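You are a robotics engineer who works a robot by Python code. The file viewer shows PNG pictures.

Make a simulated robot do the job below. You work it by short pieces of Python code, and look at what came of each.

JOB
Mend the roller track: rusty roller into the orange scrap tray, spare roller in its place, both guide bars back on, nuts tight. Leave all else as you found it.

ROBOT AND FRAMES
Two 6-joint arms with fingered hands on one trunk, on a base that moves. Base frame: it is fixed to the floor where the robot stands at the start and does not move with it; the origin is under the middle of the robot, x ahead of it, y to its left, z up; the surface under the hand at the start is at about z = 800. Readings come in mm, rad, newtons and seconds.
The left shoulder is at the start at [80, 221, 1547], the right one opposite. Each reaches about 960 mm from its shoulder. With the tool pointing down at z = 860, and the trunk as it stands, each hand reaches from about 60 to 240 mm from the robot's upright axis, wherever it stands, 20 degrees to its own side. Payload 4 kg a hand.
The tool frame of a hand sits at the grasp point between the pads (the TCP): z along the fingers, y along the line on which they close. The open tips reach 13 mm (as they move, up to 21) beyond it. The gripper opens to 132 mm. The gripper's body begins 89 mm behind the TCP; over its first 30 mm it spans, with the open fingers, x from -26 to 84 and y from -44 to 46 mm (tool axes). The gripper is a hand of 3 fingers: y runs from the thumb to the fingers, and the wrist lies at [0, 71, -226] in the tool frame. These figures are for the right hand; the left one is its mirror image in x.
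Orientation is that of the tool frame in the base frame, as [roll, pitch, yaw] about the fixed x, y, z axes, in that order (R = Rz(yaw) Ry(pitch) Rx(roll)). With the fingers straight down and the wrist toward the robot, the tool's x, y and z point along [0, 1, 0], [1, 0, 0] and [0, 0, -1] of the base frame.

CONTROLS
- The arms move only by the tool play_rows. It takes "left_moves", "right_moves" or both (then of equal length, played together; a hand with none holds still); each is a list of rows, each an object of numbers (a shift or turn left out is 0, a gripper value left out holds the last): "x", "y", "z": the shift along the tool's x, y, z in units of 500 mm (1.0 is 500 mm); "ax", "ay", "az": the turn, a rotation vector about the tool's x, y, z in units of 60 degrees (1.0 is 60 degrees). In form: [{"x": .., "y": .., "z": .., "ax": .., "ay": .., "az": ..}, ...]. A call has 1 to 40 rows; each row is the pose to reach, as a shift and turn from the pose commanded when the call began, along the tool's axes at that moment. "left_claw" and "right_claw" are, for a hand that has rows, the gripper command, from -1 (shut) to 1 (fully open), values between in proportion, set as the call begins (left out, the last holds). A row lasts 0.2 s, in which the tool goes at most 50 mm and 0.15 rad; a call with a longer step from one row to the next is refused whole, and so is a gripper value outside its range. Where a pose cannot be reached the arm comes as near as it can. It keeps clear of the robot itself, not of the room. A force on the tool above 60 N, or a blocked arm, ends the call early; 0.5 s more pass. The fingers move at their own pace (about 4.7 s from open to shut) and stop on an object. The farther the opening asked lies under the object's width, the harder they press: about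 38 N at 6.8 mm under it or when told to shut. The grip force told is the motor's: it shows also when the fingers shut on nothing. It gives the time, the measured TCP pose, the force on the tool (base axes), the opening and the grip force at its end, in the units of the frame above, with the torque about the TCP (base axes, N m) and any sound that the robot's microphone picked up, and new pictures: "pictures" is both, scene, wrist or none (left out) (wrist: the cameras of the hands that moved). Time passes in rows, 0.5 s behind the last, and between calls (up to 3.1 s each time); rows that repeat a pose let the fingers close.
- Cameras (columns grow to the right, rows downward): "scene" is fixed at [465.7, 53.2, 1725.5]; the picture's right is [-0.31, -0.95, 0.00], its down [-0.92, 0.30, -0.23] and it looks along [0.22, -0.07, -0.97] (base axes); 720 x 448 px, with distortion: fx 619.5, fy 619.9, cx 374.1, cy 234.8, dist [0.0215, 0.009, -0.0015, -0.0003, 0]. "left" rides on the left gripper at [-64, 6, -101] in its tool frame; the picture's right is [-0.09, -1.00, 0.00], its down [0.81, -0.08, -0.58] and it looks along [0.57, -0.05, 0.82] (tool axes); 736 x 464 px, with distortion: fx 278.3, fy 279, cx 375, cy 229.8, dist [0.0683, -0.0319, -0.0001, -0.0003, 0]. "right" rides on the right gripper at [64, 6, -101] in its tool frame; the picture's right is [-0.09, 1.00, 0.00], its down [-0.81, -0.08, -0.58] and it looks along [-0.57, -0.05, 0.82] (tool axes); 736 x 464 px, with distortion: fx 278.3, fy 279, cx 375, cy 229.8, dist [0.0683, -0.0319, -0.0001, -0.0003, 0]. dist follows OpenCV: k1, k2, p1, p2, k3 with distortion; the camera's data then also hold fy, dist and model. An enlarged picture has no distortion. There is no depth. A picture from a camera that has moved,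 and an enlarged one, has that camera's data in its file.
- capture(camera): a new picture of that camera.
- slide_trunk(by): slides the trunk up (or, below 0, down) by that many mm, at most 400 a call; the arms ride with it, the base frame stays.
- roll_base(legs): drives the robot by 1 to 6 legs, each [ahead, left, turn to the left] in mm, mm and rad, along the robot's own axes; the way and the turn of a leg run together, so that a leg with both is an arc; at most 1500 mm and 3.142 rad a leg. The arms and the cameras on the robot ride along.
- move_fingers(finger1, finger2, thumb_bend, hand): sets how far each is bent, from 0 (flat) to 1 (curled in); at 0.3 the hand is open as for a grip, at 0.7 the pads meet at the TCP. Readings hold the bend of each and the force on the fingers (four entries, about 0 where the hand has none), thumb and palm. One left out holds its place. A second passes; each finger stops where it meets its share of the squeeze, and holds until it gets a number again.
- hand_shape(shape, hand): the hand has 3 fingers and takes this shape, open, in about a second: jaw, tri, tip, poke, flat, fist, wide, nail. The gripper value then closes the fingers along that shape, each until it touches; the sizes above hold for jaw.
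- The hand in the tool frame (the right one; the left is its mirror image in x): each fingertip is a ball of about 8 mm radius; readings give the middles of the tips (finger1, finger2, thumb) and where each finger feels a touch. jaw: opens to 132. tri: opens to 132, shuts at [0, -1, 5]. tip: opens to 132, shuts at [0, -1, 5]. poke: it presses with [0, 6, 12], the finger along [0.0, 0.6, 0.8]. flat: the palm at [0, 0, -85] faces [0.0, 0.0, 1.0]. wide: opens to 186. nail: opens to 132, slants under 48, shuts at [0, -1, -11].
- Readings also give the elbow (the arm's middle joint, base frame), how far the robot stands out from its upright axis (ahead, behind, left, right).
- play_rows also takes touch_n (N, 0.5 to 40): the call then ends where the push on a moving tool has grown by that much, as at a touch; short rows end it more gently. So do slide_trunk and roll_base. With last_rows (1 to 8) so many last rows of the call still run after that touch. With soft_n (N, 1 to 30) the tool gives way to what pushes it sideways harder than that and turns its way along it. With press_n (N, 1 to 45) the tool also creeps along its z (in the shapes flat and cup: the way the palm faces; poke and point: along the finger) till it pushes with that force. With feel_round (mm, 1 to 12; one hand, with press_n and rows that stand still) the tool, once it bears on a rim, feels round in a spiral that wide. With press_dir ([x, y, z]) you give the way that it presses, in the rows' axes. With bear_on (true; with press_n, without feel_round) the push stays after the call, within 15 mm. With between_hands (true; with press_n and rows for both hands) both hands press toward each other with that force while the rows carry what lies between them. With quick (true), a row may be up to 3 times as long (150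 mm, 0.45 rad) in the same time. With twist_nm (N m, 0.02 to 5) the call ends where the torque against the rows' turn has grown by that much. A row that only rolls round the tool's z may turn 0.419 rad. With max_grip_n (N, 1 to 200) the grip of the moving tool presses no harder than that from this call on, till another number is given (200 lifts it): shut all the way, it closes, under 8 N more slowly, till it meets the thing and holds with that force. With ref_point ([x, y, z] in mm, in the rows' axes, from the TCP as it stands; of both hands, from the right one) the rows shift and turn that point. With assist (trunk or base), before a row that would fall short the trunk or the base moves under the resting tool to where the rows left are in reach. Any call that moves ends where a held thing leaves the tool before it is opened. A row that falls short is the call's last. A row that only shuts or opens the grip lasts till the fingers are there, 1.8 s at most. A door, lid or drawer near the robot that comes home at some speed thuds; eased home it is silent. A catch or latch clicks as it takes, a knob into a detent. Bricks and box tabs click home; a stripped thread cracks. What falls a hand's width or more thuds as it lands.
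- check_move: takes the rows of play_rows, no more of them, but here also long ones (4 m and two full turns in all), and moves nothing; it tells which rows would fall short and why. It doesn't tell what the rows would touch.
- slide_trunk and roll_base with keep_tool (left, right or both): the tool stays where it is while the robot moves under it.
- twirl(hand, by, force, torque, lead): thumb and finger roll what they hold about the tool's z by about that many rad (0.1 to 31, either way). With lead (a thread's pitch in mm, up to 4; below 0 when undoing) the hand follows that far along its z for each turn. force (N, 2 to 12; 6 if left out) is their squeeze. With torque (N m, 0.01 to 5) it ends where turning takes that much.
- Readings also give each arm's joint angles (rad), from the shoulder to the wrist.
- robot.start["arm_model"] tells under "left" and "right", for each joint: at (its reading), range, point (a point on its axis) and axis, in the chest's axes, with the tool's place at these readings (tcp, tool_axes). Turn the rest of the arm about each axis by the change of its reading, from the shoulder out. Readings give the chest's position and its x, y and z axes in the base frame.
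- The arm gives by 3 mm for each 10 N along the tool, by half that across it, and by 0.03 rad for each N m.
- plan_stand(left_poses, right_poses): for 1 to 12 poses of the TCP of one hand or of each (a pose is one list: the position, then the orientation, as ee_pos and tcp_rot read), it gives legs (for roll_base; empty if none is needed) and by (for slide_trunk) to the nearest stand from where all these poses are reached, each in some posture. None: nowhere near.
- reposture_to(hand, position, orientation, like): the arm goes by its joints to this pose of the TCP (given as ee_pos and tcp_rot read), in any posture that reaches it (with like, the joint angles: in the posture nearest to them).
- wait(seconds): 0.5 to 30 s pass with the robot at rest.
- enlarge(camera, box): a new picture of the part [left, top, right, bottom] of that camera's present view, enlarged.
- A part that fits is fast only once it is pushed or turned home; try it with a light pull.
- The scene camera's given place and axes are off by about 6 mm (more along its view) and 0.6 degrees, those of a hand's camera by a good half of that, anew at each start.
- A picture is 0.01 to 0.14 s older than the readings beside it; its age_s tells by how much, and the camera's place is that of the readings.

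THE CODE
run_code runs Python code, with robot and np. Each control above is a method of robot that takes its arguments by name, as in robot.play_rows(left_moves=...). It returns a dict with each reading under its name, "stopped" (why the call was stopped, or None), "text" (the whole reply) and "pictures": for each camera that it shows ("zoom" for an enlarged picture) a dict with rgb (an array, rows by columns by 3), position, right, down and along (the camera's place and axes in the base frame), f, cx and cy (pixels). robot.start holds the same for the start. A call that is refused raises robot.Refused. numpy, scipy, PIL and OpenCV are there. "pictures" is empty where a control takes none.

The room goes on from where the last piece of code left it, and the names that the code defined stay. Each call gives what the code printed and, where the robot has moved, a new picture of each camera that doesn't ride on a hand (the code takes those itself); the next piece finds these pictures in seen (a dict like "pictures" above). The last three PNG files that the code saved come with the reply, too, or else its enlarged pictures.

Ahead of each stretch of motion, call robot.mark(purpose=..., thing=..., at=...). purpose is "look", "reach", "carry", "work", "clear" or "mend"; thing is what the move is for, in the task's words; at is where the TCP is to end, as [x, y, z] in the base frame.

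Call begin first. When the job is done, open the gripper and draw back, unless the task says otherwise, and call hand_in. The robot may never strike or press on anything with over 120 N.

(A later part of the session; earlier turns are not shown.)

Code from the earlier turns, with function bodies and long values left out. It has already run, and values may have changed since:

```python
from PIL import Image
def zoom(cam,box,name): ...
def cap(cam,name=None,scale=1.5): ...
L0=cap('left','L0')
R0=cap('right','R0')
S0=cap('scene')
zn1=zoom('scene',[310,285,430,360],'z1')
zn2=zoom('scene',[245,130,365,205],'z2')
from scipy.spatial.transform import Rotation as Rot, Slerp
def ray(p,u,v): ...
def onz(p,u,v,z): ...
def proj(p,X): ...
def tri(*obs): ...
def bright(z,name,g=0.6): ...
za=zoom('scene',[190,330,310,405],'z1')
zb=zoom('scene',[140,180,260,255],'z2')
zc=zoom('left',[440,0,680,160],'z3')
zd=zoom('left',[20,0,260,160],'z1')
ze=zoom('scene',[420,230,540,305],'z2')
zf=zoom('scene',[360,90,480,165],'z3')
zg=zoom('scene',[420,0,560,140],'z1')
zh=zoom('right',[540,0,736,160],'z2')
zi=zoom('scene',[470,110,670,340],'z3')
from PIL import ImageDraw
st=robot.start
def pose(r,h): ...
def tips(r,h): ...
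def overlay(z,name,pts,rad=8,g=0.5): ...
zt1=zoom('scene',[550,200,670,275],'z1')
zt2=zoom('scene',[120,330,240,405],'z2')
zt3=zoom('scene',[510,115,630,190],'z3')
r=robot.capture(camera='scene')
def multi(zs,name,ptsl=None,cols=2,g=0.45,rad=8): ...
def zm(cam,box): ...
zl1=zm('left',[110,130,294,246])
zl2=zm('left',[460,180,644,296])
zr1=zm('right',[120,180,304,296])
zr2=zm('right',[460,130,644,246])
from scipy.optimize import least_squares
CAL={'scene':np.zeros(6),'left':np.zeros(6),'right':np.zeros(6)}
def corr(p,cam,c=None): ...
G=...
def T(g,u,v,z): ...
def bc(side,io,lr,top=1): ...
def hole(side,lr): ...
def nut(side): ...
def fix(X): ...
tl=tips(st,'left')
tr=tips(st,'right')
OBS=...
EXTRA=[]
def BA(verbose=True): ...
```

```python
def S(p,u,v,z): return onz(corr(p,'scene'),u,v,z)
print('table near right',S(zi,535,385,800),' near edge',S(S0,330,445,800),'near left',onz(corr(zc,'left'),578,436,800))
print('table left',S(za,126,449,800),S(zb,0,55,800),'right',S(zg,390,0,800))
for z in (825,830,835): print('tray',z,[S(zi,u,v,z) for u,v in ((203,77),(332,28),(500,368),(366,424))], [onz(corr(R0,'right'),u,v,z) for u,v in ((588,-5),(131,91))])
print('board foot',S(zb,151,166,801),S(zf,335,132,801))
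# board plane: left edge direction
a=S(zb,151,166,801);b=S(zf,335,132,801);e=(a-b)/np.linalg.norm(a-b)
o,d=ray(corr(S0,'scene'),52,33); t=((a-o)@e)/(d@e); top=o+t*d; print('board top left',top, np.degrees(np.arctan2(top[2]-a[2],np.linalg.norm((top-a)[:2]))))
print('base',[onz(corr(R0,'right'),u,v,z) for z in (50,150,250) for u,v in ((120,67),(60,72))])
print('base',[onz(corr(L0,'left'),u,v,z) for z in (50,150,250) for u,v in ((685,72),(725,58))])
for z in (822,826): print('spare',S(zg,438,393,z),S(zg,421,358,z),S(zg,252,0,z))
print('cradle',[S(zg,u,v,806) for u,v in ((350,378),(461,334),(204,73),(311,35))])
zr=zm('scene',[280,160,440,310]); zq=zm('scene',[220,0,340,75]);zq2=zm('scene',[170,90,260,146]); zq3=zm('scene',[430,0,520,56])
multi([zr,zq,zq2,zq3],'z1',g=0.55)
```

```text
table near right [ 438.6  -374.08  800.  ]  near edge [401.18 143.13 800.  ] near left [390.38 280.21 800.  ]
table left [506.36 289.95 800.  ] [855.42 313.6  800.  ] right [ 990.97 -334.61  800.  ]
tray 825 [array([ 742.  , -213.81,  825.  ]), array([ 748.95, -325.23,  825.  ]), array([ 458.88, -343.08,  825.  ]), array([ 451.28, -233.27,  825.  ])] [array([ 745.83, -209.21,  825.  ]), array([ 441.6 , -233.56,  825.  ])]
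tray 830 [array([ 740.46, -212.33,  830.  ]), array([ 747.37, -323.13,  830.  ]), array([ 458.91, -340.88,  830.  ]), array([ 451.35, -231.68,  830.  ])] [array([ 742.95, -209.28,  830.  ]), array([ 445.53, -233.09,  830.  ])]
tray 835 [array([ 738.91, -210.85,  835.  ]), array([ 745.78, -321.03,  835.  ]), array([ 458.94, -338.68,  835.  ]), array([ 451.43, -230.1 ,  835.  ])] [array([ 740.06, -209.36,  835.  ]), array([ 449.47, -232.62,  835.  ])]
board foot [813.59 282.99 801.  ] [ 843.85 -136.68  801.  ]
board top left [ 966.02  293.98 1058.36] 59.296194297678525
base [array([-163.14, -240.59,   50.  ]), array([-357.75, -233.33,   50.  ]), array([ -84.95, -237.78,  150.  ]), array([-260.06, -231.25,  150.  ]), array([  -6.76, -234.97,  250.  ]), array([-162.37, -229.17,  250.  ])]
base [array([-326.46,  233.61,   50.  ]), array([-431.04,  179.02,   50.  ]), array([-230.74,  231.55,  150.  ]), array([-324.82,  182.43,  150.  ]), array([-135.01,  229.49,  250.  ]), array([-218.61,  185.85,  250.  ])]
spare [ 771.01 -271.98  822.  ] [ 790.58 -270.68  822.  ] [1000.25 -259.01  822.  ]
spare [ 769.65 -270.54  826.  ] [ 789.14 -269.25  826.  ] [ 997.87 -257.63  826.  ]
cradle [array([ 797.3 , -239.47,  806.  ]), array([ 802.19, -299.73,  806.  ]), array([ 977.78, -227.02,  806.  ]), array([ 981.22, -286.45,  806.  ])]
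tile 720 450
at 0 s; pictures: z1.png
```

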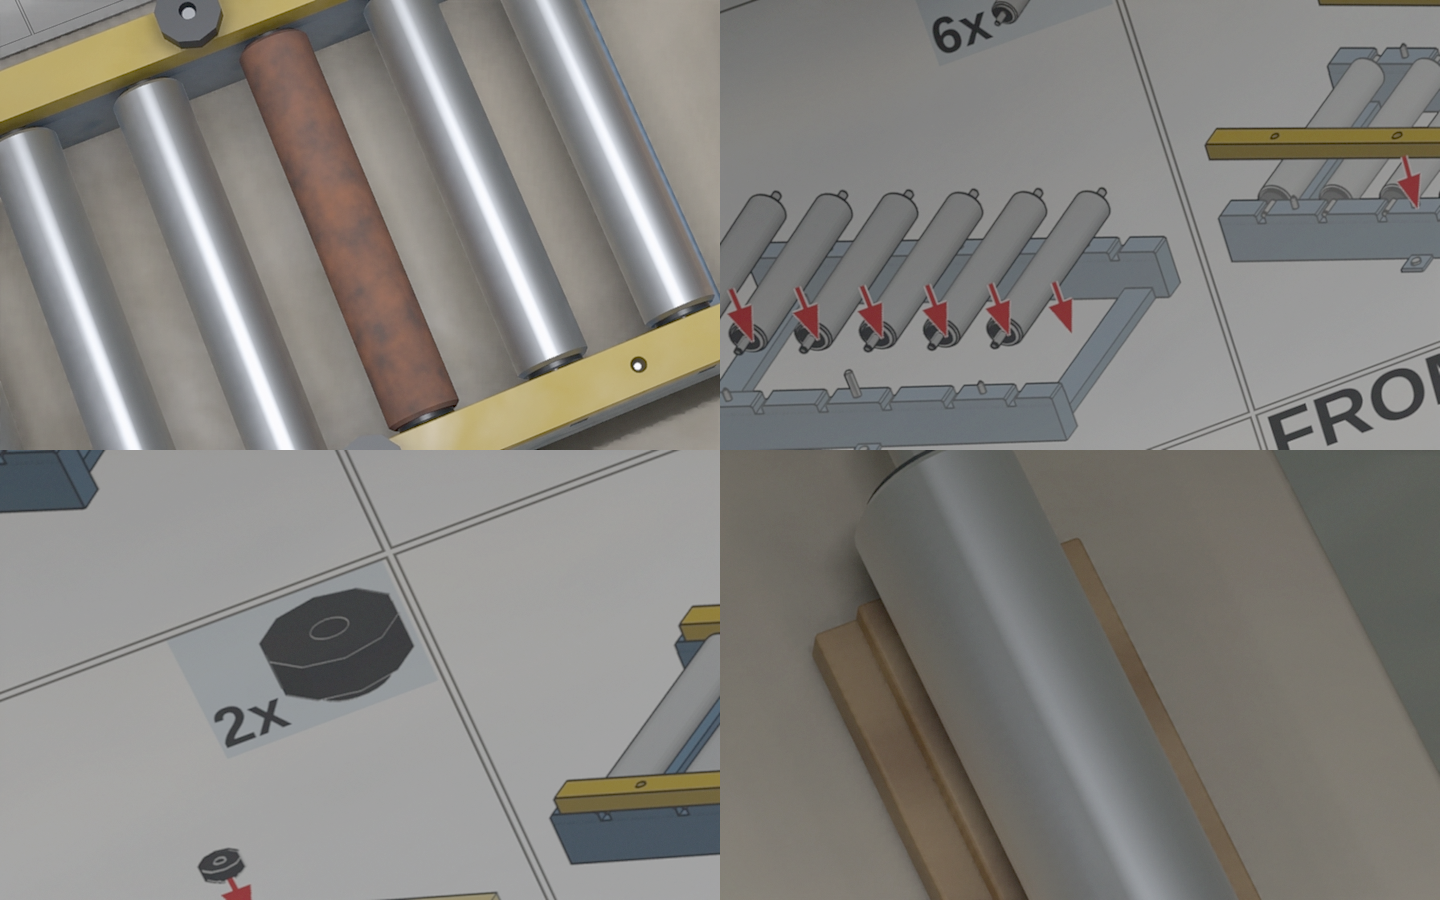

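```python
AM=st['arm_model']
def fk(h,q,chestP,chestR,pts=False):
    m=AM[h]; R=np.eye(3); t=np.zeros(3); J=[]
    for i in range(7):
        ax=np.array(m['axis'][i]); pt=np.array(m['point'][i])
        J.append(chestP+chestR@(R@pt+t))
        if np.linalg.norm(ax)<.5: continue
        Ri=Rot.from_rotvec(ax/np.linalg.norm(ax)*(q[i]-m['at'][i])).as_matrix()
        t=R@(pt-Ri@pt)+t; R=R@Ri
    P=chestP+chestR@(R@np.array(m['tcp'])+t); Rt=chestR@R@np.array(m['tool_axes']).T
    return (P,Rt,J) if pts else (P,Rt)
def chest(r): return np.array(r['chest position']),np.array(r['chest axes']).T
for h in('left','right'): print(fk(h,st[h+'_joint angles'],*chest(st))[0], st[h+'_ee_pos'])
IDX=[0,1,3,4,5,6]
def ik(h,P,R,cP,cR,q0):
    rg=np.array(AM[h]['range'])[IDX]
    def full(x): q=np.zeros(7); q[IDX]=x; return q
    def res(x):
        p,r=fk(h,full(x),cP,cR); return np.r_[p-P,200*Rot.from_matrix(r@R.T).as_rotvec()]
    s=least_squares(res,np.clip(np.array(q0)[IDX],rg[:,0]+1e-3,rg[:,1]-1e-3),bounds=(rg[:,0],rg[:,1]),max_nfev=60)
    return full(s.x),np.linalg.norm(s.fun),np.min(np.minimum(s.x-rg[:,0],rg[:,1]-s.x))
def Rd(deg):  # tool down; deg = heading of tool y from base x
    return Rot.from_euler('z',deg,degrees=True).as_matrix()@np.array([[0,1,0],[1,0,0],[0,0,-1.]]).T
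def P6(P,R): return list(map(float,P))+list(map(float,Rot.from_matrix(R).as_euler('xyz')))
Y=G['yaw']
def TT(u,v,z): return T(G,u,v,z)
import time
tg={'left':[('nnut',TT(-117,0,888),Y),('fnut',TT(117,0,888),Y),('fup',TT(117,0,960),Y),('tab',TT(-200,0,812),Y),('tabn',TT(-200,150,815),Y)],
    'right':[('nnut',TT(-117,0,888),Y),('nup',TT(-117,0,940),Y),('fnut',TT(117,0,888),Y),('tab',TT(-200,0,812),Y),('rust+',TT(0,-33,850),Y+90),('rust-',TT(0,-33,850),Y-90),('tray+',np.array([600,-277,822]),Y+90),('tray-',np.array([600,-277,822]),Y-90),('spare+',np.array([890,-264,824]),Y+90),('spare-',np.array([890,-264,824]),Y-90)]}
t0=time.time()
for bx,cz in ((100,1400),(150,1350),(170,1300)):
    print('--',bx,cz)
    for h in tg:
        for n,P,a in tg[h]:
            q0=np.array(AM[h]['at']); q0[6]+=np.radians(a)*(1 if h=='left' else -1)
            q,e,m=ik(h,P,Rd(a),np.array([bx,0,cz]),np.eye(3),q0); print(h,n,q,round(e,1),round(m,2))
print(time.time()-t0)
```

```text
[618.33 279.66 947.66] [620.6, 278.9, 946.5]
[ 610.1  -277.89  949.27] [611.2, -278.6, 945.6]
-- 100 1400
left nnut [-0.38  1.01  0.    0.03  0.3  -2.01  0.48] 107.3 0.0
left fnut [-0.23  1.07  0.    0.21  0.2  -1.88  0.3 ] 20.9 0.13
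left fup [-0.23  1.19  0.    0.17  0.21 -2.01  0.32] 5.1 0.0
left tab [-0.45  0.86  0.    0.03  0.34 -1.96  0.48] 115.2 0.0
left tabn [-0.08  0.79  0.    0.03  0.11 -2.01  0.15] 142.1 0.0
right nnut [-0.55  1.05  0.    0.03  0.32 -2.01  0.48] 80.7 0.0
right nup [-0.56  1.11  0.    0.03  0.33 -2.01  0.56] 103.8 0.0
right fnut [-0.4   1.09  0.    0.21  0.22 -1.79  0.32] 45.3 0.18
right tab [-0.66  0.06  0.    1.59  0.43 -2.01  0.76] 50.2 0.0
right rust+ [-0.57  0.57  0.    1.02 -0.64 -1.9  -1.19] 0.0 0.11
right rust- [-0.33  0.4   0.    1.29  0.67 -1.51  1.85] 0.0 0.5
right tray+ [-0.03  0.1   0.    1.62 -0.7  -1.67 -1.7 ] 0.0 0.34
right tray- [ 0.29  0.18  0.    1.53  0.69 -1.91  1.38] 0.0 0.1
right spare+ [-0.03  0.98  0.    0.21 -0.76 -1.1  -1.28] 50.7 0.18
right spare- [ 0.15  0.99  0.    0.21  0.7  -1.23  1.09] 61.4 0.18
-- 150 1350
left nnut [-0.46  1.01  0.    0.03  0.35 -2.01  0.66] 163.1 0.0
left fnut [-0.24  1.2   0.    0.03  0.22 -1.98  0.33] 18.4 0.0
left fup [-0.25  1.28  0.    0.03  0.23 -2.01  0.38] 46.0 0.0
left tab [-0.54  0.86  0.    0.03  0.4  -2.01  0.62] 160.6 0.0
left tabn [-0.12  0.76  0.    0.03  0.13 -2.01  0.22] 197.9 0.0
right nnut [-0.63  1.07  0.    0.03  0.37 -2.01  0.65] 130.3 0.0
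right nup [-0.65  1.13  0.    0.03  0.39 -2.01  0.76] 158.0 0.0
right fnut [-0.43  1.14  0.    0.21  0.25 -1.98  0.38] 6.0 0.02
right tab [-0.7   0.92  0.    0.03  0.41 -2.01  0.63] 133.8 0.0
right rust+ [-0.61  0.41  0.    1.4  -0.68 -2.01 -1.32] 22.9 0.0
right rust- [-0.36  0.29  0.    1.61  0.67 -1.64  2.  ] 0.0 0.36
right tray+ [-0.04 -0.01  0.    1.9  -0.72 -1.79 -1.81] 0.0 0.21
right tray- [ 0.31  0.04  0.    1.83  0.72 -2.01  1.48] 10.6 0.0
right spare+ [-0.04  1.04  0.    0.21 -0.73 -1.3  -1.38] 3.7 0.18
right spare- [ 0.17  1.04  0.    0.21  0.68 -1.43  1.17] 15.5 0.18
-- 170 1300
left nnut [-0.51  1.06  0.    0.03  0.39 -2.01  0.82] 203.7 0.0
left fnut [-0.26  1.24  0.    0.03  0.23 -2.01  0.38] 50.5 0.0
left fup [-0.27  1.33  0.    0.03  0.26 -2.01  0.47] 87.4 0.0
left tab [-0.61  0.89  0.    0.03  0.43 -2.01  0.79] 197.9 0.0
left tabn [-0.17  0.77  0.    0.03  0.15 -2.01  0.33] 243.7 0.0
right nnut [-0.68  1.11  0.    0.03  0.4  -2.01  0.8 ] 167.4 0.0
right nup [-0.7   1.18  0.    0.03  0.43 -2.01  0.93] 194.9 0.0
right fnut [-0.44  1.28  0.    0.03  0.26 -2.01  0.4 ] 13.5 0.0
right tab [-0.77  0.96  0.    0.03  0.45 -2.01  0.78] 167.0 0.0
right rust+ [-0.63  0.32  0.    1.64 -0.73 -2.01 -1.42] 52.1 0.0
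right rust- [-0.38  0.28  0.    1.77  0.68 -1.76  2.11] 0.0 0.25
right tray+ [-0.04 -0.03  0.    2.07 -0.75 -1.91 -1.91] 0.0 0.1
right tray- [ 0.32 -0.03  0.    2.04  0.75 -2.01  1.57] 34.0 0.0
right spare+ [-0.04  0.81  0.    0.81 -0.7  -1.59 -1.63] 0.0 0.41
right spare- [ 0.17  0.91  0.    0.61  0.68 -1.69  1.35] 0.0 0.31
0.6995344161987305
at 0 s; pictures: none, as the robot has not moved
```

```python
def unit(v): v=np.array(v,float); return v/np.linalg.norm(v)
Z={}
for h in ('left','right'):
    m=AM[h]; R=np.eye(3);t=np.zeros(3);ax=[];pt=[]
    for i in range(7):
        a=np.array(m['axis'][i]);p=np.array(m['point'][i]); pt.append(R@p+t)
        if np.linalg.norm(a)<.5: ax.append(a); continue
        ax.append(R@unit(a)); Ri=Rot.from_rotvec(unit(a)*(-m['at'][i])).as_matrix(); t=R@(p-Ri@p)+t;R=R@Ri
    Z[h]=dict(ax=np.array(ax),pt=np.array(pt),tcp=R@np.array(m['tcp'])+t,R=R@np.array(m['tool_axes']).T)
    print(h,Z[h], Z[h]['R'].T@(Z[h]['pt'][5]-Z[h]['tcp']))
```

```text
left {'ax': array([[-0.,  0.,  1.],
       [ 0., -1.,  0.],
       [ 0.,  0.,  0.],
       [ 0., -1.,  0.],
       [-0.,  0.,  1.],
       [-0., -1.,  0.],
       [-0.,  0.,  1.]]), 'pt': array([[  73.8 ,  220.8 ,  104.  ],
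       [  74.2 ,  220.8 ,    0.4 ],
       [  74.65,  220.83, -112.12],
       [ 113.59,  220.82, -374.43],
       [  76.04,  220.78, -484.01],
       [  76.88,  220.83, -716.53],
       [  77.13,  220.83, -786.56]]), 'tcp': array([ 168.64,  220.72, -934.49]), 'R': array([[ 0.  ,  0.76,  0.65],
       [ 1.  ,  0.  , -0.  ],
       [-0.  ,  0.65, -0.76]])} [   0.07   70.63 -225.69]
right {'ax': array([[ 0.,  0., -1.],
       [ 0., -1., -0.],
       [ 0.,  0.,  0.],
       [ 0., -1., -0.],
       [ 0.,  0., -1.],
       [ 0., -1.,  0.],
       [ 0.,  0., -1.]]), 'pt': array([[  73.8 , -220.8 ,  104.  ],
       [  74.2 , -220.8 ,    0.4 ],
       [  74.71, -220.77, -112.08],
       [ 113.64, -220.8 , -374.4 ],
       [  76.05, -220.79, -484.02],
       [  76.95, -220.78, -716.53],
       [  77.19, -220.79, -786.55]]), 'tcp': array([ 168.69, -220.77, -934.49]), 'R': array([[-0.  ,  0.76,  0.65],
       [ 1.  ,  0.  ,  0.  ],
       [ 0.  ,  0.65, -0.76]])} [   0.03   70.68 -225.68]
at 0 s; pictures: none, as the robot has not moved
```

```python
def Rz(a): c,s=np.cos(a),np.sin(a); return np.array([[c,-s,0],[s,c,0],[0,0,1]])
def Ry(a): c,s=np.cos(a),np.sin(a); return np.array([[c,0,s],[0,1,0],[-s,0,c]])
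def wrap(a): return (a+np.pi)%(2*np.pi)-np.pi
RG=np.array(AM['left']['range'])
def aik(h,P,R,cP,cR=np.eye(3)):
    z=Z[h]; sg=1 if h=='left' else -1
    Pc=cR.T@(np.array(P)-cP); Rc=cR.T@R
    W=Pc+Rc@np.array([0,70.65,-225.7]); d=W-z['pt'][1]
    yaw=np.arctan2(d[1],d[0]); r=np.hypot(d[0],d[1])
    a=z['pt'][3]-z['pt'][1]; b=z['pt'][5]-z['pt'][3]
    la,lb=np.linalg.norm(a),np.linalg.norm(b); aa=np.arctan2(a[0],-a[2]); ab=np.arctan2(b[0],-b[2])
    D=np.linalg.norm(d); ext=la+lb-D
    if ext<0: return []
    g=np.arccos(np.clip((D*D-la*la-lb*lb)/(2*la*lb),-1,1))
    q4=g+aa-ab; q2=np.arctan2(r,-d[2])-np.arctan2(lb*np.sin(g),la+lb*np.cos(g))-aa
    M=(Rz(yaw)@Ry(-(q2+q4))).T@Rc@z['R'].T   # Rz(a)Ry(b)Rz(c)
    bb=np.arccos(np.clip(M[2,2],-1,1)); A=np.arctan2(M[1,2],M[0,2]); C=np.arctan2(M[2,1],-M[2,0])
    out=[]
    for A_,b_,C_ in ((A,bb,C),(wrap(A+np.pi),-bb,wrap(C+np.pi))):
        q=np.array([sg*yaw,q2,0,q4,sg*A_,-b_,sg*C_]); m=np.min(np.minimum(q-RG[:,0],RG[:,1]-q)[IDX]); out.append((q,m,ext))
    return out
print(aik('right',*pose(st,'right'),*chest(st)))
def heads(h,P,cP,mm=0.08):
    s=''
    for a in range(-180,180,10):
        o=aik(h,P,Rd(Y+a),cP); s+= '#' if o and o[0][1]>mm and o[0][2]>12 else '.'
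    return s
TG=[('nnut',TT(-117,0,888)),('nup ',TT(-117,0,940)),('fnut',TT(117,0,868)),('fup ',TT(117,0,940)),('tab ',TT(-200,0,812)),('tabu',TT(-200,0,920)),('rust',TT(0,-33,850)),('rusu',TT(0,-33,930)),('tray',np.array([600,-277,822])),('spar',np.array([890,-264,824]))]
print(' '*11+'-180     -90      0        90      ')
for bx,by,cz in ((4,0,1547),(100,0,1450),(100,0,1300),(150,0,1300),(120,0,1200)):
    print('--',bx,by,cz)
    for n,P in TG: print(n,'left ',heads('left',P,np.array([bx,by,cz])),' right',heads('right',P,np.array([bx,by,cz])))
```

```text
[(array([ 0.1 ,  0.76,  0.  ,  0.54, -0.07, -1.99, -0.1 ]), np.float64(0.014186182991069662), np.float64(9.539780398959465)), (array([0.1 , 0.76, 0.  , 0.54, 3.07, 1.99, 3.04]), np.float64(-0.21169699405692333), np.float64(9.539780398959465))]
           -180     -90      0        90      
-- 4 0 1547
nnut left  ############........#############..#  right ##..#########................#######
nup  left  ##########............###########..#  right ##..#############........###########
fnut left  ....................................  right ....................................
fup  left  ....................................  right ....................................
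tab  left  #############.....###############.##  right ###.##########...............#######
tabu left  #########.............###########.##  right ###.############...........#########
rust left  ....................................  right ....................................
rusu left  ####........................#####..#  right ##.####...........................##
tray left  ....................................  right ######.......................######.
spar left  ....................................  right ....................................
-- 100 0 1450
nnut left  #######.................#########.##  right ###..#########...............#######
nup  left  ######...................#######...#  right ###..########.................######
fnut left  ######.....................#######.#  right ##.###.............................#
fup  left  #########...............##########..  right ##.#######......................####
tab  left  ########..............##########..##  right ###..###########.............#######
tabu left  ######..................########..##  right ###..########..................#####
rust left  ###########.........#############..#  right ##..############.........###########
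rusu left  ########...............##########..#  right ##..#########...............########
tray left  ....................................  right ###########.............###########.
spar left  ....................................  right ....................................
-- 100 0 1300
nnut left  ####.......................#####...#  right ##...######.....................####
nup  left  ###.........................####...#  right ##...#####........................##
fnut left  #########...............#########...  right #...########.................#######
fup  left  ########..................#######...  right #...#########...............########
tab  left  #####....................#######..##  right ###..#######....................####
tabu left  ##..........................###...##  right ###...####.........................#
rust left  #######..................########..#  right #...########..................######
rusu left  #####......................#####...#  right #...######.....................#####
tray left  ####..................########..####  right ########...................#######..
spar left  ....................................  right .###............................###.
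-- 150 0 1300
nnut left  ####.......................#####...#  right ###..######......................###
nup  left  ##..........................####...#  right ##....###..........................#
fnut left  ########.................########...  right ##..#########...............########
fup  left  ######.....................######...  right #...########..................######
tab  left  ####....................#######..###  right ####..#######....................###
tabu left  ...........................#........  right ###...####.........................#
rust left  ######...................#######...#  right ##..#######...................######
rusu left  ####.......................#####...#  right #...######......................####
tray left  #######............###########..####  right #######....................#######..
spar left  ....................................  right .#######...................########.
-- 120 0 1200
nnut left  ...............................#...#  right ##....##............................
nup  left  ....................................  right ....................................
fnut left  #######....................######...  right #...########.................#######
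fup  left  #####.......................#####...  right #...#######....................#####
tab  left  ##.........................####...##  right ###...####.........................#
tabu left  ....................................  right ....................................
rust left  ####.......................#####...#  right #...######......................####
rusu left  ##............................##....  right #....##...........................##
tray left  #####................#########..####  right .####........................#####..
spar left  ....................................  right .#######...................########.
at 0 s; pictures: none, as the robot has not moved
```

```python
def marg(h,P,a,cP,cR):
    o=aik(h,P,Rd(Y+a),cP,cR)
    if not o: return -1
    return min(o[0][1],o[0][2]/100)
def best(h,Ps,cP,cR,w,rng=range(-180,180,10)):
    rng=list(rng); M=np.array([min(marg(h,P,a,cP,cR) for P in Ps) for a in rng])
    Mw=np.min([np.roll(M,k) for k in range(-w,w+1)],axis=0); i=np.argmax(Mw); return Mw[i],rng[i]
REQ=[('left',TT(-117,0,868),180),('left',TT(-117,0,915),180),('left',TT(117,0,868),180),('left',TT(117,0,920),180),('left',TT(-190,0,812),180),('left',TT(-180,0,910),180),
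('right',TT(0,-33,850),-90),('right',TT(0,-33,915),-90),('right',np.array([600,-277,822]),-90),('right',np.array([600,-277,880]),-90),('right',np.array([890,-264,824]),-90)]
out=[]
t0=time.time()
for bx in range(20,181,20):
  for by in range(-200,201,40):
    for th in range(-10,51,10):
      cR=Rz(np.radians(th))
      for cz in range(1250,1521,30):
        cP=np.array([bx,by,cz]); m=1
        for h,P,a in REQ[::-1]:
            m=min(m,marg(h,P,a,cP,cR))
            if m<-0.25:break
        if m>-0.25: out.append((round(m,3),bx,by,th,cz))
out.sort(reverse=True); print(time.time()-t0,len(out))
for o in out[:15]:
    cP=np.array([o[1],o[2],o[4]]);cR=Rz(np.radians(o[3])); print(o,np.array([marg(h,P,a,cP,cR) for h,P,a in REQ]))
r=robot.plan_stand(left_poses=[P6(P,Rd(Y+a)) for h,P,a in REQ if h=='left'],right_poses=[P6(P,Rd(Y+a)) for h,P,a in REQ if h=='right']); print(r['text'])
r=robot.plan_stand(right_poses=[P6(P,Rd(Y+a)) for h,P,a in REQ if h=='right']); print(r['text'])
r=robot.plan_stand(left_poses=[P6(P,Rd(Y+a)) for h,P,a in REQ if h=='left']); print(r['text'])
```

```text
0.6051568984985352 479
(np.float64(0.086), 180, -120, 30, 1490) [0.2  0.17 0.14 0.09 0.35 0.24 0.78 0.63 0.29 0.16 0.21]
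(np.float64(0.076), 180, -80, 20, 1460) [0.36 0.31 0.2  0.16 0.57 0.42 0.68 0.53 0.21 0.08 0.15]
(np.float64(0.074), 160, -120, 30, 1460) [0.17 0.14 0.12 0.07 0.29 0.2  0.7  0.55 0.23 0.1  0.23]
(np.float64(0.073), 180, -120, 20, 1460) [0.23 0.19 0.1  0.07 0.4  0.28 0.73 0.58 0.29 0.17 0.18]
(np.float64(0.07), 180, -80, 30, 1490) [0.33 0.28 0.14 0.18 0.51 0.37 0.72 0.57 0.2  0.07 0.16]
(np.float64(0.068), 180, -120, 30, 1460) [0.18 0.15 0.1  0.07 0.32 0.21 0.71 0.55 0.23 0.1  0.39]
(np.float64(0.061), 160, -120, 20, 1430) [0.19 0.16 0.09 0.06 0.33 0.23 0.66 0.51 0.23 0.1  0.18]
(np.float64(0.06), 180, -120, 20, 1430) [0.2  0.17 0.08 0.06 0.37 0.25 0.66 0.51 0.23 0.1  0.35]
(np.float64(0.055), 180, -80, 10, 1430) [0.37 0.32 0.17 0.14 0.57 0.3  0.63 0.48 0.19 0.07 0.05]
(np.float64(0.055), 180, -120, 10, 1430) [0.23 0.2  0.08 0.06 0.44 0.27 0.69 0.54 0.28 0.15 0.07]
(np.float64(0.044), 180, -120, 10, 1400) [0.21 0.18 0.06 0.04 0.41 0.19 0.62 0.47 0.21 0.08 0.23]
(np.float64(0.043), 160, -120, 10, 1400) [0.19 0.16 0.06 0.04 0.36 0.23 0.62 0.47 0.21 0.08 0.05]
(np.float64(0.038), 140, -120, 30, 1430) [0.14 0.11 0.1  0.06 0.24 0.16 0.62 0.47 0.17 0.04 0.24]
(np.float64(0.037), 140, -120, 20, 1400) [0.15 0.13 0.07 0.05 0.28 0.18 0.59 0.44 0.16 0.04 0.17]
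(np.float64(0.033), 160, -120, 30, 1430) [0.15 0.12 0.09 0.06 0.26 0.18 0.63 0.47 0.16 0.03 0.41]
legs: [[225.0, -75.0, 0.0], [0.0, 0.0, 0.262]]
by: -100.0
legs: [[225.0, -75.0, 0.0], [0.0, 0.0, 0.262]]
by: -100.0
legs: [[150.0, 0.0, 0.0]]
by: -200.0
at 0 s; pictures: scene
```

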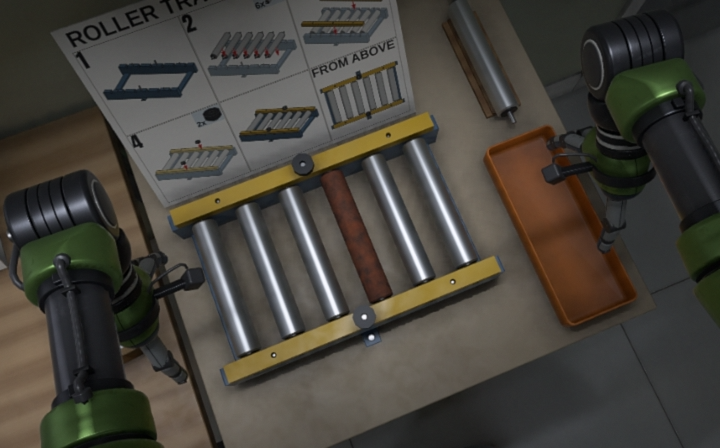

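```python
a=zm('scene',[300,290,560,448]); b=zm('right',[0,0,240,150]); c=zm('left',[540,0,736,200]); d=zm('scene',[480,280,720,448])
multi([a,b,c,d],'z1',g=0.4)
```

```text
tile 736 461
at 0 s; pictures: z1.png
```

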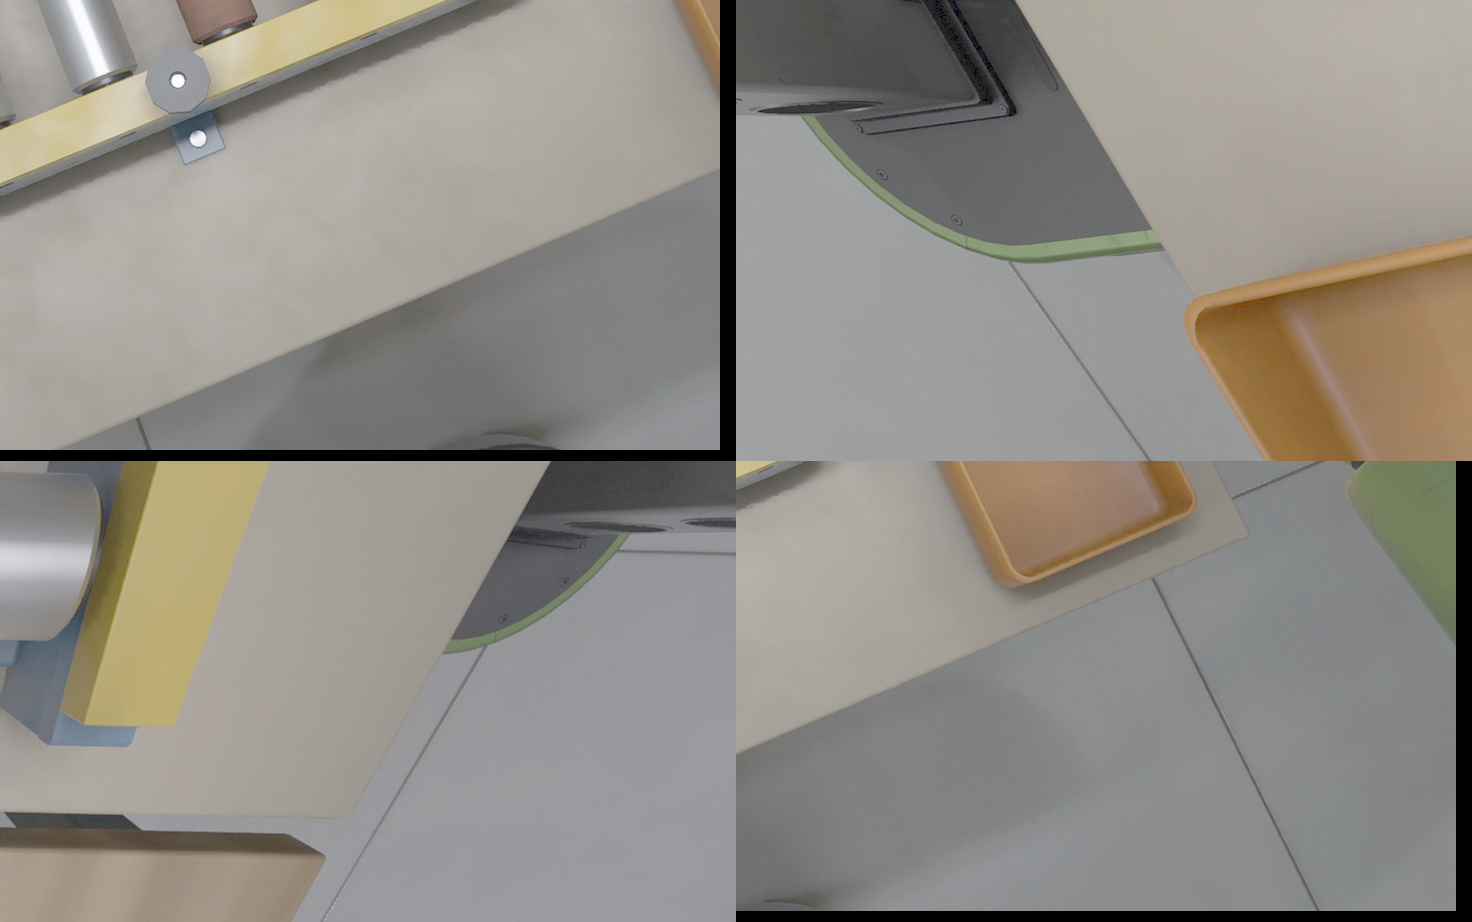

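```python
REQ=[('left',TT(-117,0,866),180),('left',TT(-117,0,915),180),('left',TT(117,0,866),180),('left',TT(117,0,920),180),('left',TT(-218,0,812),180),('left',TT(-180,0,910),180),
('left',TT(-117,0,885),-135),('left',TT(-117,0,930),-135),('left',TT(117,0,885),-135),('left',TT(-175,100,812),-120),('left',TT(-175,100,910),-120),
('right',TT(0,-33,850),-90),('right',TT(0,-33,915),-90),('right',np.array([600,-277,822]),-90),('right',np.array([620,-277,880]),-90),('right',np.array([890,-264,824]),-90)]
r=robot.plan_stand(left_poses=[P6(P,Rd(Y+a)) for h,P,a in REQ if h=='left'],right_poses=[P6(P,Rd(Y+a)) for h,P,a in REQ if h=='right']); print(r['text'])
out=[]
for bx in range(160,231,10):
  for by in range(-160,41,20):
    for th in range(0,36,5):
      cR=Rz(np.radians(th))
      for cz in range(1380,1561,15):
        cP=np.array([bx,by,cz]); m=1
        for h,P,a in REQ[::-1]:
            m=min(m,marg(h,P,a,cP,cR))
            if m<0:break
        if m>0: out.append((round(float(m),3),bx,by,th,cz))
out.sort(reverse=True)
for B in (160,180,200,220):
  for o in [o for o in out if o[1]==B][:4]:
    cP=np.array([o[1],o[2],o[4]]);cR=Rz(np.radians(o[3])); print(o,np.array([marg(h,P,a,cP,cR) for h,P,a in REQ]))
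print(np.array([marg(h,P,a,np.array([232,-75,1447]),Rz(.262)) for h,P,a in REQ]))
```

```text
legs: [[225.0, -75.0, 0.0], [0.0, 0.0, 0.262]]
by: -100.0
(0.087, 160, -100, 25, 1455) [0.25 0.21 0.16 0.12 0.46 0.29 0.51 0.4  0.16 0.62 0.4  0.67 0.52 0.21
 0.09 0.15]
(0.085, 160, -100, 20, 1440) [0.26 0.22 0.14 0.11 0.49 0.3  0.45 0.35 0.4  0.58 0.36 0.65 0.5  0.21
 0.09 0.11]
(0.073, 160, -120, 25, 1470) [0.2  0.16 0.12 0.08 0.39 0.23 0.57 0.46 0.12 0.7  0.47 0.74 0.58 0.29
 0.16 0.07]
(0.072, 160, -120, 25, 1455) [0.19 0.15 0.11 0.07 0.37 0.22 0.53 0.43 0.19 0.66 0.44 0.7  0.55 0.25
 0.13 0.16]
(0.126, 180, -100, 25, 1485) [0.29 0.25 0.18 0.13 0.54 0.34 0.56 0.46 0.17 0.69 0.46 0.75 0.6  0.27
 0.15 0.13]
(0.114, 180, -100, 25, 1470) [0.28 0.24 0.16 0.12 0.52 0.33 0.52 0.42 0.25 0.65 0.43 0.72 0.56 0.24
 0.11 0.22]
(0.113, 180, -100, 20, 1455) [0.29 0.25 0.15 0.11 0.56 0.35 0.47 0.37 0.5  0.61 0.39 0.69 0.54 0.24
 0.11 0.19]
(0.107, 180, -100, 20, 1470) [0.3  0.26 0.16 0.12 0.58 0.36 0.51 0.4  0.42 0.65 0.42 0.73 0.58 0.27
 0.15 0.11]
(0.138, 200, -100, 25, 1500) [0.33 0.28 0.19 0.14 0.62 0.39 0.58 0.47 0.25 0.72 0.5  0.8  0.65 0.3
 0.18 0.19]
(0.132, 200, -80, 25, 1500) [0.4  0.34 0.24 0.19 0.7  0.46 0.55 0.45 0.22 0.67 0.45 0.77 0.62 0.26
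 0.13 0.16]
(0.132, 200, -80, 20, 1485) [0.41 0.36 0.22 0.18 0.74 0.49 0.49 0.39 0.46 0.63 0.41 0.75 0.59 0.26
 0.13 0.16]
(0.131, 200, -100, 20, 1485) [0.34 0.3  0.17 0.13 0.66 0.42 0.53 0.42 0.5  0.68 0.46 0.78 0.62 0.3
 0.18 0.17]
(0.16, 220, -80, 20, 1500) [0.46 0.4  0.24 0.19 0.72 0.5  0.51 0.41 0.53 0.65 0.44 0.8  0.64 0.28
 0.16 0.22]
(0.158, 220, -80, 25, 1515) [0.44 0.39 0.26 0.2  0.77 0.52 0.56 0.46 0.29 0.7  0.48 0.82 0.67 0.28
 0.16 0.22]
(0.157, 220, -80, 15, 1485) [0.48 0.42 0.22 0.18 0.66 0.42 0.46 0.36 0.73 0.61 0.4  0.77 0.61 0.28
 0.16 0.2 ]
(0.15, 220, -80, 10, 1470) [0.49 0.43 0.21 0.17 0.61 0.35 0.41 0.31 0.66 0.58 0.37 0.74 0.58 0.28
 0.15 0.16]
[0.47 0.4  0.21 0.17 0.55 0.31 0.35 0.25 0.61 0.51 0.3  0.68 0.52 0.18
 0.06 0.41]
at 0 s; pictures: scene
```

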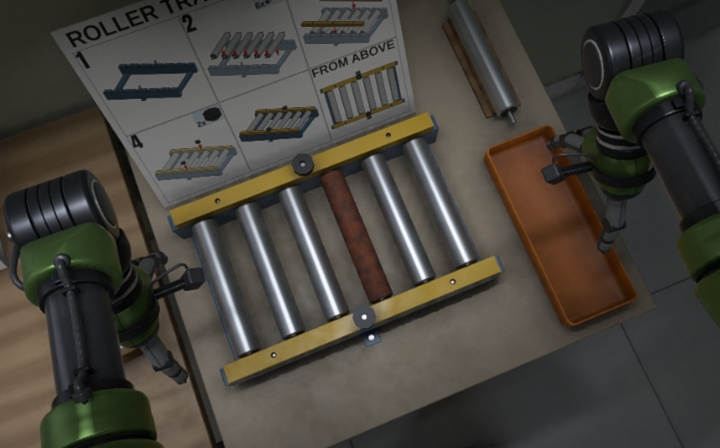

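```python
CUR=dict(st); LOG=[]
def upd(r):
    CUR.update({k:v for k,v in r.items() if k!='pictures'}); LOG.append({k:v for k,v in r.items() if k!='pictures'}); return r
def head(R): return np.degrees(np.arctan2(R[1,1],R[0,1]))
def uvz(P):
    a=np.radians(G['yaw']); d=np.array(P)[:2]-[G['cx'],G['cy']]; return np.array([d@[np.cos(a),np.sin(a)],d@[-np.sin(a),np.cos(a)],P[2]])
def show(h,r=None):
    r=r or CUR; P,R=pose(r,h)
    print(h,'t',r['clock'],'stop',r['stopped'],'| P',P,'uvz',uvz(P),'head',round(head(R)-G['yaw'],2),'zaxis',np.round(np.degrees(R[:2,2]),2))
    print('   F',r[h+'_wrist_force'],'T',r[h+'_torque'],'w',r[h+'_gripper_width'],'gf',r[h+'_gripper_force'],'ff',r[h+'_finger forces'],'tips',r[h+'_fingertips'],'q',r[h+'_joint angles'],'chest',r['chest position'])
def path(h,wps,v=35,w=0.12,acc=12,blend=25,vend=None,n=None):
    P0,R0=pose(CUR,h); a0=head(R0); k=v/w
    a1=wps[0][1]
    if a1 is not None: a0=a0+360*np.round((a1-a0)/360)
    pts=[np.r_[P0,np.radians(a0)*k]]
    for P,a in wps: pts.append(np.r_[P,pts[-1][3] if a is None else np.radians(a)*k])
    D=[pts[0]]
    for i in range(1,len(pts)-1):
        A,B,C=pts[i-1:i+2]; la,lc=np.linalg.norm(A-B),np.linalg.norm(C-B); bl=blend[i-1] if np.ndim(blend) else blend
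        s=B+(A-B)*min(bl/la,1 if i==1 else .5); e=B+(C-B)*min(bl/lc,1 if i==len(pts)-2 else .5)
        for t in np.linspace(0,1,15): D.append((1-t)**2*s+2*t*(1-t)*B+t*t*e)
    D.append(pts[-1]); D=np.array(D); dd=np.diff(D,axis=0)
    s=np.r_[0,np.cumsum(np.maximum(np.linalg.norm(dd[:,:3],axis=1),abs(dd[:,3])))]; L=s[-1]
    for N in range(n or 1,200):
        i=np.arange(N); sp=np.minimum(v,np.minimum(acc*(i+.7),(vend or acc)*(N-i-.3)))
        if sp.sum()>=L: break
    ss=np.cumsum(sp)*L/sp.sum(); Q=np.array([np.interp(ss,s,D[:,j]) for j in range(4)]).T
    E=Rot.from_matrix(Rd(a0).T@R0).as_rotvec()
    return [(q[:3],Rd(np.degrees(q[3]/k))@Rot.from_rotvec(E*(1-(t/L if a1 is not None else 0))).as_matrix()) for q,t in zip(Q,ss)]
def rows(h,ps):
    P0,R0=pose(CUR,h); o=[]
    for P,R in ps:
        d=R0.T@(P-P0)/500; a=Rot.from_matrix(R0.T@R).as_rotvec()/(np.pi/3)
        o.append(dict(zip(('x','y','z','ax','ay','az'),map(float,np.r_[d,a]))))
    return o
def sim(h,ps,cP=None,cR=None,every=3):
    if cP is None: cP,cR=chest(CUR)
    for i,(P,R) in enumerate(ps):
        o=aik(h,P,R,cP,cR)
        if i%every==0 or i==len(ps)-1 or not o or o[0][1]<0.03: print(i,uvz(P),round(head(R)-G['yaw']),(o[0][0],round(float(o[0][1]),2),round(o[0][2])) if o else 'OUT')
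def claw(w): return float(np.clip(w/66-1,-1,1))
pl=path('left',[(TT(-125,30,950),Y-135)]); pr=path('right',[(np.array([655,-268,930]),Y-90)],n=len(pl))
print(len(pl),len(pr)); sim('left',pl,every=2); sim('right',pr,every=2)
print(robot.check_move(left_moves=rows('left',pl),right_moves=rows('right',pr))['text'])
for cz in (1547,1478):
    sim('left',pl[-1:],np.array([220,-80,cz]),Rz(.262)); sim('right',pr[-1:],np.array([220,-80,cz]),Rz(.262))
```

```text
22 22
0 [-29.69 227.8  946.54] -6 (array([ 0.09,  0.82,  0.  ,  0.41, -0.08, -1.93, -0.12]), 0.08, 4)
2 [-37.15 212.31 946.81] -16 (array([ 0.04,  0.74,  0.  ,  0.58, -0.17, -1.99, -0.26]), 0.01, 12)
3 [-42.1  202.04 946.99] -23 (array([ 0.01,  0.7 ,  0.  ,  0.66, -0.24, -2.01, -0.36]), -0.01, 18)
4 [-47.05 191.77 947.17] -29 (array([-0.02,  0.66,  0.  ,  0.73, -0.3 , -2.02, -0.46]), -0.02, 24)
5 [-52.   181.49 947.35] -36 (array([-0.05,  0.62,  0.  ,  0.8 , -0.36, -2.02, -0.56]), -0.02, 30)
6 [-56.95 171.22 947.53] -43 (array([-0.08,  0.58,  0.  ,  0.86, -0.41, -2.02, -0.66]), -0.01, 37)
7 [-61.9  160.95 947.71] -49 (array([-0.11,  0.55,  0.  ,  0.91, -0.46, -2.  , -0.75]), 0.01, 44)
8 [-66.85 150.68 947.89] -56 (array([-0.14,  0.52,  0.  ,  0.97, -0.51, -1.98, -0.85]), 0.03, 51)
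10 [-76.75 130.13 948.25] -70 (array([-0.21,  0.46,  0.  ,  1.07, -0.59, -1.92, -1.03]), 0.08, 65)
12 [-86.65 109.59 948.61] -83 (array([-0.26,  0.4 ,  0.  ,  1.16, -0.65, -1.85, -1.2 ]), 0.16, 80)
14 [-96.55  89.05 948.97] -96 (array([-0.32,  0.34,  0.  ,  1.24, -0.69, -1.76, -1.36]), 0.25, 94)
16 [-106.45   68.5   949.33] -110 (array([-0.37,  0.29,  0.  ,  1.32, -0.7 , -1.66, -1.52]), 0.34, 108)
18 [-116.35   47.96  949.69] -123 (array([-0.42,  0.25,  0.  ,  1.39, -0.7 , -1.56, -1.68]), 0.45, 120)
20 [-123.81   32.47  949.96] -133 (array([-0.45,  0.21,  0.  ,  1.43, -0.68, -1.47, -1.79]), 0.53, 129)
21 [-125.   30.  950.] -135 (array([-0.46,  0.21,  0.  ,  1.44, -0.68, -1.46, -1.81]), 0.55, 131)
0 [ -78.04 -324.96  945.41] -5 (array([ 0.1 ,  0.76,  0.  ,  0.53, -0.06, -1.99, -0.08]), 0.02, 9)
2 [ -74.6  -324.39  944.2 ] -12 (array([ 0.11,  0.8 ,  0.  ,  0.46,  0.02, -1.95,  0.03]), 0.05, 5)
4 [ -70.04 -323.64  942.6 ] -21 (array([ 0.13,  0.85,  0.  ,  0.35,  0.11, -1.89,  0.16]), 0.12, 2)
6 [ -65.48 -322.88  941.  ] -30 OUT
7 [ -63.2 -322.5  940.2] -34 OUT
8 [ -60.92 -322.12  939.4 ] -38 OUT
9 [ -58.64 -321.75  938.6 ] -43 OUT
10 [ -56.36 -321.37  937.8 ] -47 OUT
11 [ -54.08 -320.99  937.  ] -52 OUT
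12 [ -51.8  -320.61  936.2 ] -56 OUT
14 [ -47.24 -319.86  934.6 ] -65 (array([ 0.19,  0.83,  0.  ,  0.36,  0.52, -1.67,  0.79]), 0.32, 2)
16 [ -42.68 -319.1   933.  ] -74 (array([ 0.19,  0.78,  0.  ,  0.45,  0.58, -1.63,  0.93]), 0.37, 5)
18 [ -38.12 -318.34  931.4 ] -82 (array([ 0.2 ,  0.74,  0.  ,  0.52,  0.64, -1.58,  1.07]), 0.43, 9)
20 [ -34.68 -317.77  930.19] -89 (array([ 0.2 ,  0.71,  0.  ,  0.57,  0.67, -1.53,  1.17]), 0.47, 12)
21 [ -34.13 -317.68  930.  ] -90 (array([ 0.2 ,  0.71,  0.  ,  0.58,  0.67, -1.52,  1.18]), 0.48, 12)
left hand would fall short: row 5, 6, 7 (row 5: joint 5 at its end (1 is at the shoulder); short by 13.0 mm and 0.122 rad; another posture of the arm reaches the last pose; with assist the robot looks for a place from which the rows are in reach)
left fingertips at the last pose, as now bent (base frame): [[480.0, 24.0, 946.0], [498.0, 8.0, 946.0], [586.0, 129.0, 947.0]]
right fingertips at the last pose, as now bent (base frame): [[671.0, -341.0, 927.0], [647.0, -343.0, 927.0], [648.0, -193.0, 928.0]]
0 [-125.   30.  950.] -135 (array([-0.74, -0.25,  0.  ,  1.93, -0.68, -1.51, -1.82]), 0.5, 249)
0 [ -34.13 -317.68  930.  ] -90 (array([ 0.47, -0.17,  0.  ,  1.81,  0.69, -1.8 ,  1.4 ]), 0.21, 216)
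0 [-125.   30.  950.] -135 (array([-0.74, -0.23,  0.  ,  2.11, -0.68, -1.67, -1.95]), 0.34, 301)
0 [ -34.13 -317.68  930.  ] -90 (array([ 0.47, -0.16,  0.  ,  2.  ,  0.73, -1.95,  1.53]), 0.06, 268)
at 0 s; pictures: scene
```

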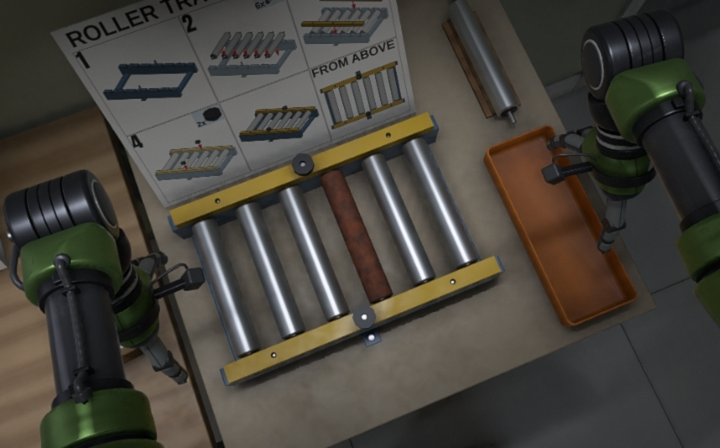

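```python
pl=path('left',[(TT(-42,160,946),Y-60),(TT(-122,25,950),Y-135)],blend=100); pr=path('right',[(np.array([622,-275,935]),Y-50),(np.array([660,-268,915]),Y-100)],n=len(pl),blend=100)
print(len(pl),len(pr)); sim('left',pl,every=4); sim('right',pr,every=4)
c=robot.check_move(left_moves=rows('left',pl),right_moves=rows('right',pr)); print(c['text'])
if 'short' not in c['text']:
    robot.mark(purpose='reach',thing='near nut',at=list(map(float,TT(-117,0,892))))
    upd(robot.hand_shape(shape='tip',hand='left')); show('left')
    r=upd(robot.play_rows(left_moves=rows('left',pl),right_moves=rows('right',pr),left_claw=claw(52),right_claw=claw(50),pictures='wrist'))
    show('left');show('right'); L1=r['pictures']['left']; R1=r['pictures']['right']; st1=dict(CUR)
    overlay(corr(L1,'left'),'z1',tips(CUR,'left')+[nut(-1)(G),nut(1)(G)]); bright(R1,'z2'); print(r['text'])
```

```text
22 22
0 [-28.89 228.24 946.49] -6 (array([ 0.09,  0.84,  0.  ,  0.39, -0.08, -1.92, -0.12]), 0.09, 3)
4 [-34.59 198.59 946.27] -29 (array([-0.01,  0.73,  0.  ,  0.6 , -0.3 , -1.96, -0.45]), 0.05, 14)
8 [-43.54 163.17 946.22] -56 (array([-0.11,  0.6 ,  0.  ,  0.82, -0.51, -1.91, -0.84]), 0.1, 33)
12 [-66.57 118.54 947.23] -83 (array([-0.24,  0.45,  0.  ,  1.07, -0.65, -1.8 , -1.2 ]), 0.2, 66)
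16 [-95.18  70.25 948.66] -110 (array([-0.36,  0.32,  0.  ,  1.28, -0.7 , -1.64, -1.52]), 0.36, 100)
20 [-120.28   27.9   949.91] -133 (array([-0.46,  0.23,  0.  ,  1.41, -0.69, -1.47, -1.79]), 0.53, 125)
21 [-122.   25.  950.] -135 (array([-0.46,  0.22,  0.  ,  1.42, -0.68, -1.46, -1.81]), 0.55, 127)
0 [ -78.31 -324.98  945.33] -5 (array([ 0.1 ,  0.76,  0.  ,  0.53, -0.05, -1.99, -0.08]), 0.02, 9)
1 [ -77.62 -324.81  944.66] -8 (array([ 0.1 ,  0.77,  0.  ,  0.51, -0.02, -1.98, -0.03]), 0.03, 8)
4 [ -74.15 -323.93  941.34] -23 (array([ 0.13,  0.8 ,  0.  ,  0.44,  0.13, -1.93,  0.19]), 0.08, 5)
8 [ -68.46 -322.68  936.48] -42 (array([ 0.16,  0.79,  0.  ,  0.44,  0.33, -1.86,  0.49]), 0.15, 5)
12 [ -57.99 -321.23  930.1 ] -62 (array([ 0.19,  0.77,  0.  ,  0.46,  0.5 , -1.73,  0.77]), 0.27, 6)
16 [ -43.29 -319.6   922.36] -82 (array([ 0.2 ,  0.75,  0.  ,  0.49,  0.63, -1.56,  1.03]), 0.44, 7)
20 [ -30.05 -318.15  915.47] -99 (array([ 0.2 ,  0.71,  0.  ,  0.54,  0.71, -1.4 ,  1.26]), 0.5, 10)
21 [ -29.15 -318.05  915.  ] -100 (array([ 0.2 ,  0.7 ,  0.  ,  0.54,  0.71, -1.39,  1.28]), 0.51, 10)
every row is in reach
left fingertips at the last pose, as now bent (base frame): [[483.0, 19.0, 946.0], [501.0, 3.0, 946.0], [590.0, 124.0, 947.0]]
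right fingertips at the last pose, as now bent (base frame): [[663.0, -343.0, 912.0], [639.0, -341.0, 912.0], [666.0, -193.0, 913.0]]
left t 0.9 stop None | P [620.4 279.1 946.5] uvz [-28.68 230.48 946.5 ] head -4.23 zaxis [-0.21  0.  ]
   F [0.1, 0.6, 0.0] T [0.01, 0.02, -0.03] w 132.0 gf 0.0 ff [0.0, 0.0, 0.0, 0.0, 0.0, 0.1] tips [[-11.5, 73.5, 4.7], [12.3, 74.4, 4.8], [0.0, -74.9, 3.9]] q [0.096, 0.81, 0.0, 0.449, -0.066, -1.951, -0.098] chest [7.0, 0.4, 1546.8]
left t 6.7 stop None | P [541.3  66.6 951. ] uvz [-123.09   24.33  951.  ] head -135.04 zaxis [-0.05 -0.15]
   F [0.1, -0.5, -0.2] T [-0.01, 0.01, 0.0] w 50.9 gf 0.0 ff [0.0, 0.0, 0.0, 0.0, 0.1, 0.0] tips [[-11.8, 33.6, 5.8], [11.8, 34.1, 5.7], [0.1, -35.4, 4.2]] q [-0.464, 0.211, 0.0, 1.442, -0.675, -1.477, -1.813] chest [4.5, -2.1, 1546.4]
right t 6.7 stop None | P [ 656.  -268.3  916.5] uvz [ -33.16 -318.05  916.5 ] head -100.03 zaxis [ 0.33 -0.13]
   F [0.0, -1.2, 0.4] T [0.02, 0.03, -0.01] w 49.0 gf 0.0 ff [0.0, 0.0, 0.0, 0.1, 0.0, 0.0] tips [[12.2, 32.5, 5.8], [-11.6, 32.0, 5.2], [-0.1, -34.1, 4.6]] q [0.204, 0.653, 0.0, 0.653, 0.702, -1.424, 1.318] chest [4.5, -2.1, 1546.4]
clock: 6.7
left_ee_pos: [541.3, 66.6, 951.0]
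left_tcp_rot: [3.139, -0.001, -0.713]
left_wrist_force: [0.1, -0.5, -0.2]
left_torque: [-0.01, 0.01, 0.0]
left_gripper_width: 50.9
left_gripper_force: 0.0
left_shape: tip
left_bend: [0.54, 0.54, 0.54]
left_finger forces: [0.0, 0.0, 0.0, 0.0, 0.1, 0.0]
left_fingertips: [[-11.8, 33.6, 5.8], [11.8, 34.1, 5.7], [0.1, -35.4, 4.2]]
left_joint angles: [-0.464, 0.211, 0.0, 1.442, -0.675, -1.477, -1.813]
left_elbow: [183.5, 170.2, 1189.6]
right_ee_pos: [656.0, -268.3, 916.5]
right_tcp_rot: [3.14, -0.006, -0.102]
right_wrist_force: [0.0, -1.2, 0.4]
right_torque: [0.02, 0.03, -0.01]
right_gripper_width: 49.0
right_gripper_force: 0.0
right_shape: jaw
right_bend: [0.55, 0.55, 0.55]
right_finger forces: [0.0, 0.0, 0.0, 0.1, 0.0, 0.0]
right_fingertips: [[12.2, 32.5, 5.8], [-11.6, 32.0, 5.2], [-0.1, -34.1, 4.6]]
right_joint angles: [0.204, 0.653, 0.0, 0.653, 0.702, -1.424, 1.318]
right_elbow: [332.1, -274.1, 1271.9]
left joints allow a turn about the tool's z of: [1.047, -0.873]
right joints allow a turn about the tool's z of: [1.396, -0.175]
trunk travel left (down, up): [-799.0, 41.0]
robot x, y, heading: [3.9, -1.4, -0.0]
stands out: [746.0, 290.0, 316.0, 402.0]
chest position: [4.5, -2.1, 1546.4]
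chest axes: [[1.0, 0.0, -0.0028], [0.0, 1.0, 0.0007], [0.0028, -0.0007, 1.0]]
at 7 s; pictures: scene, z1.png, z2.png
```

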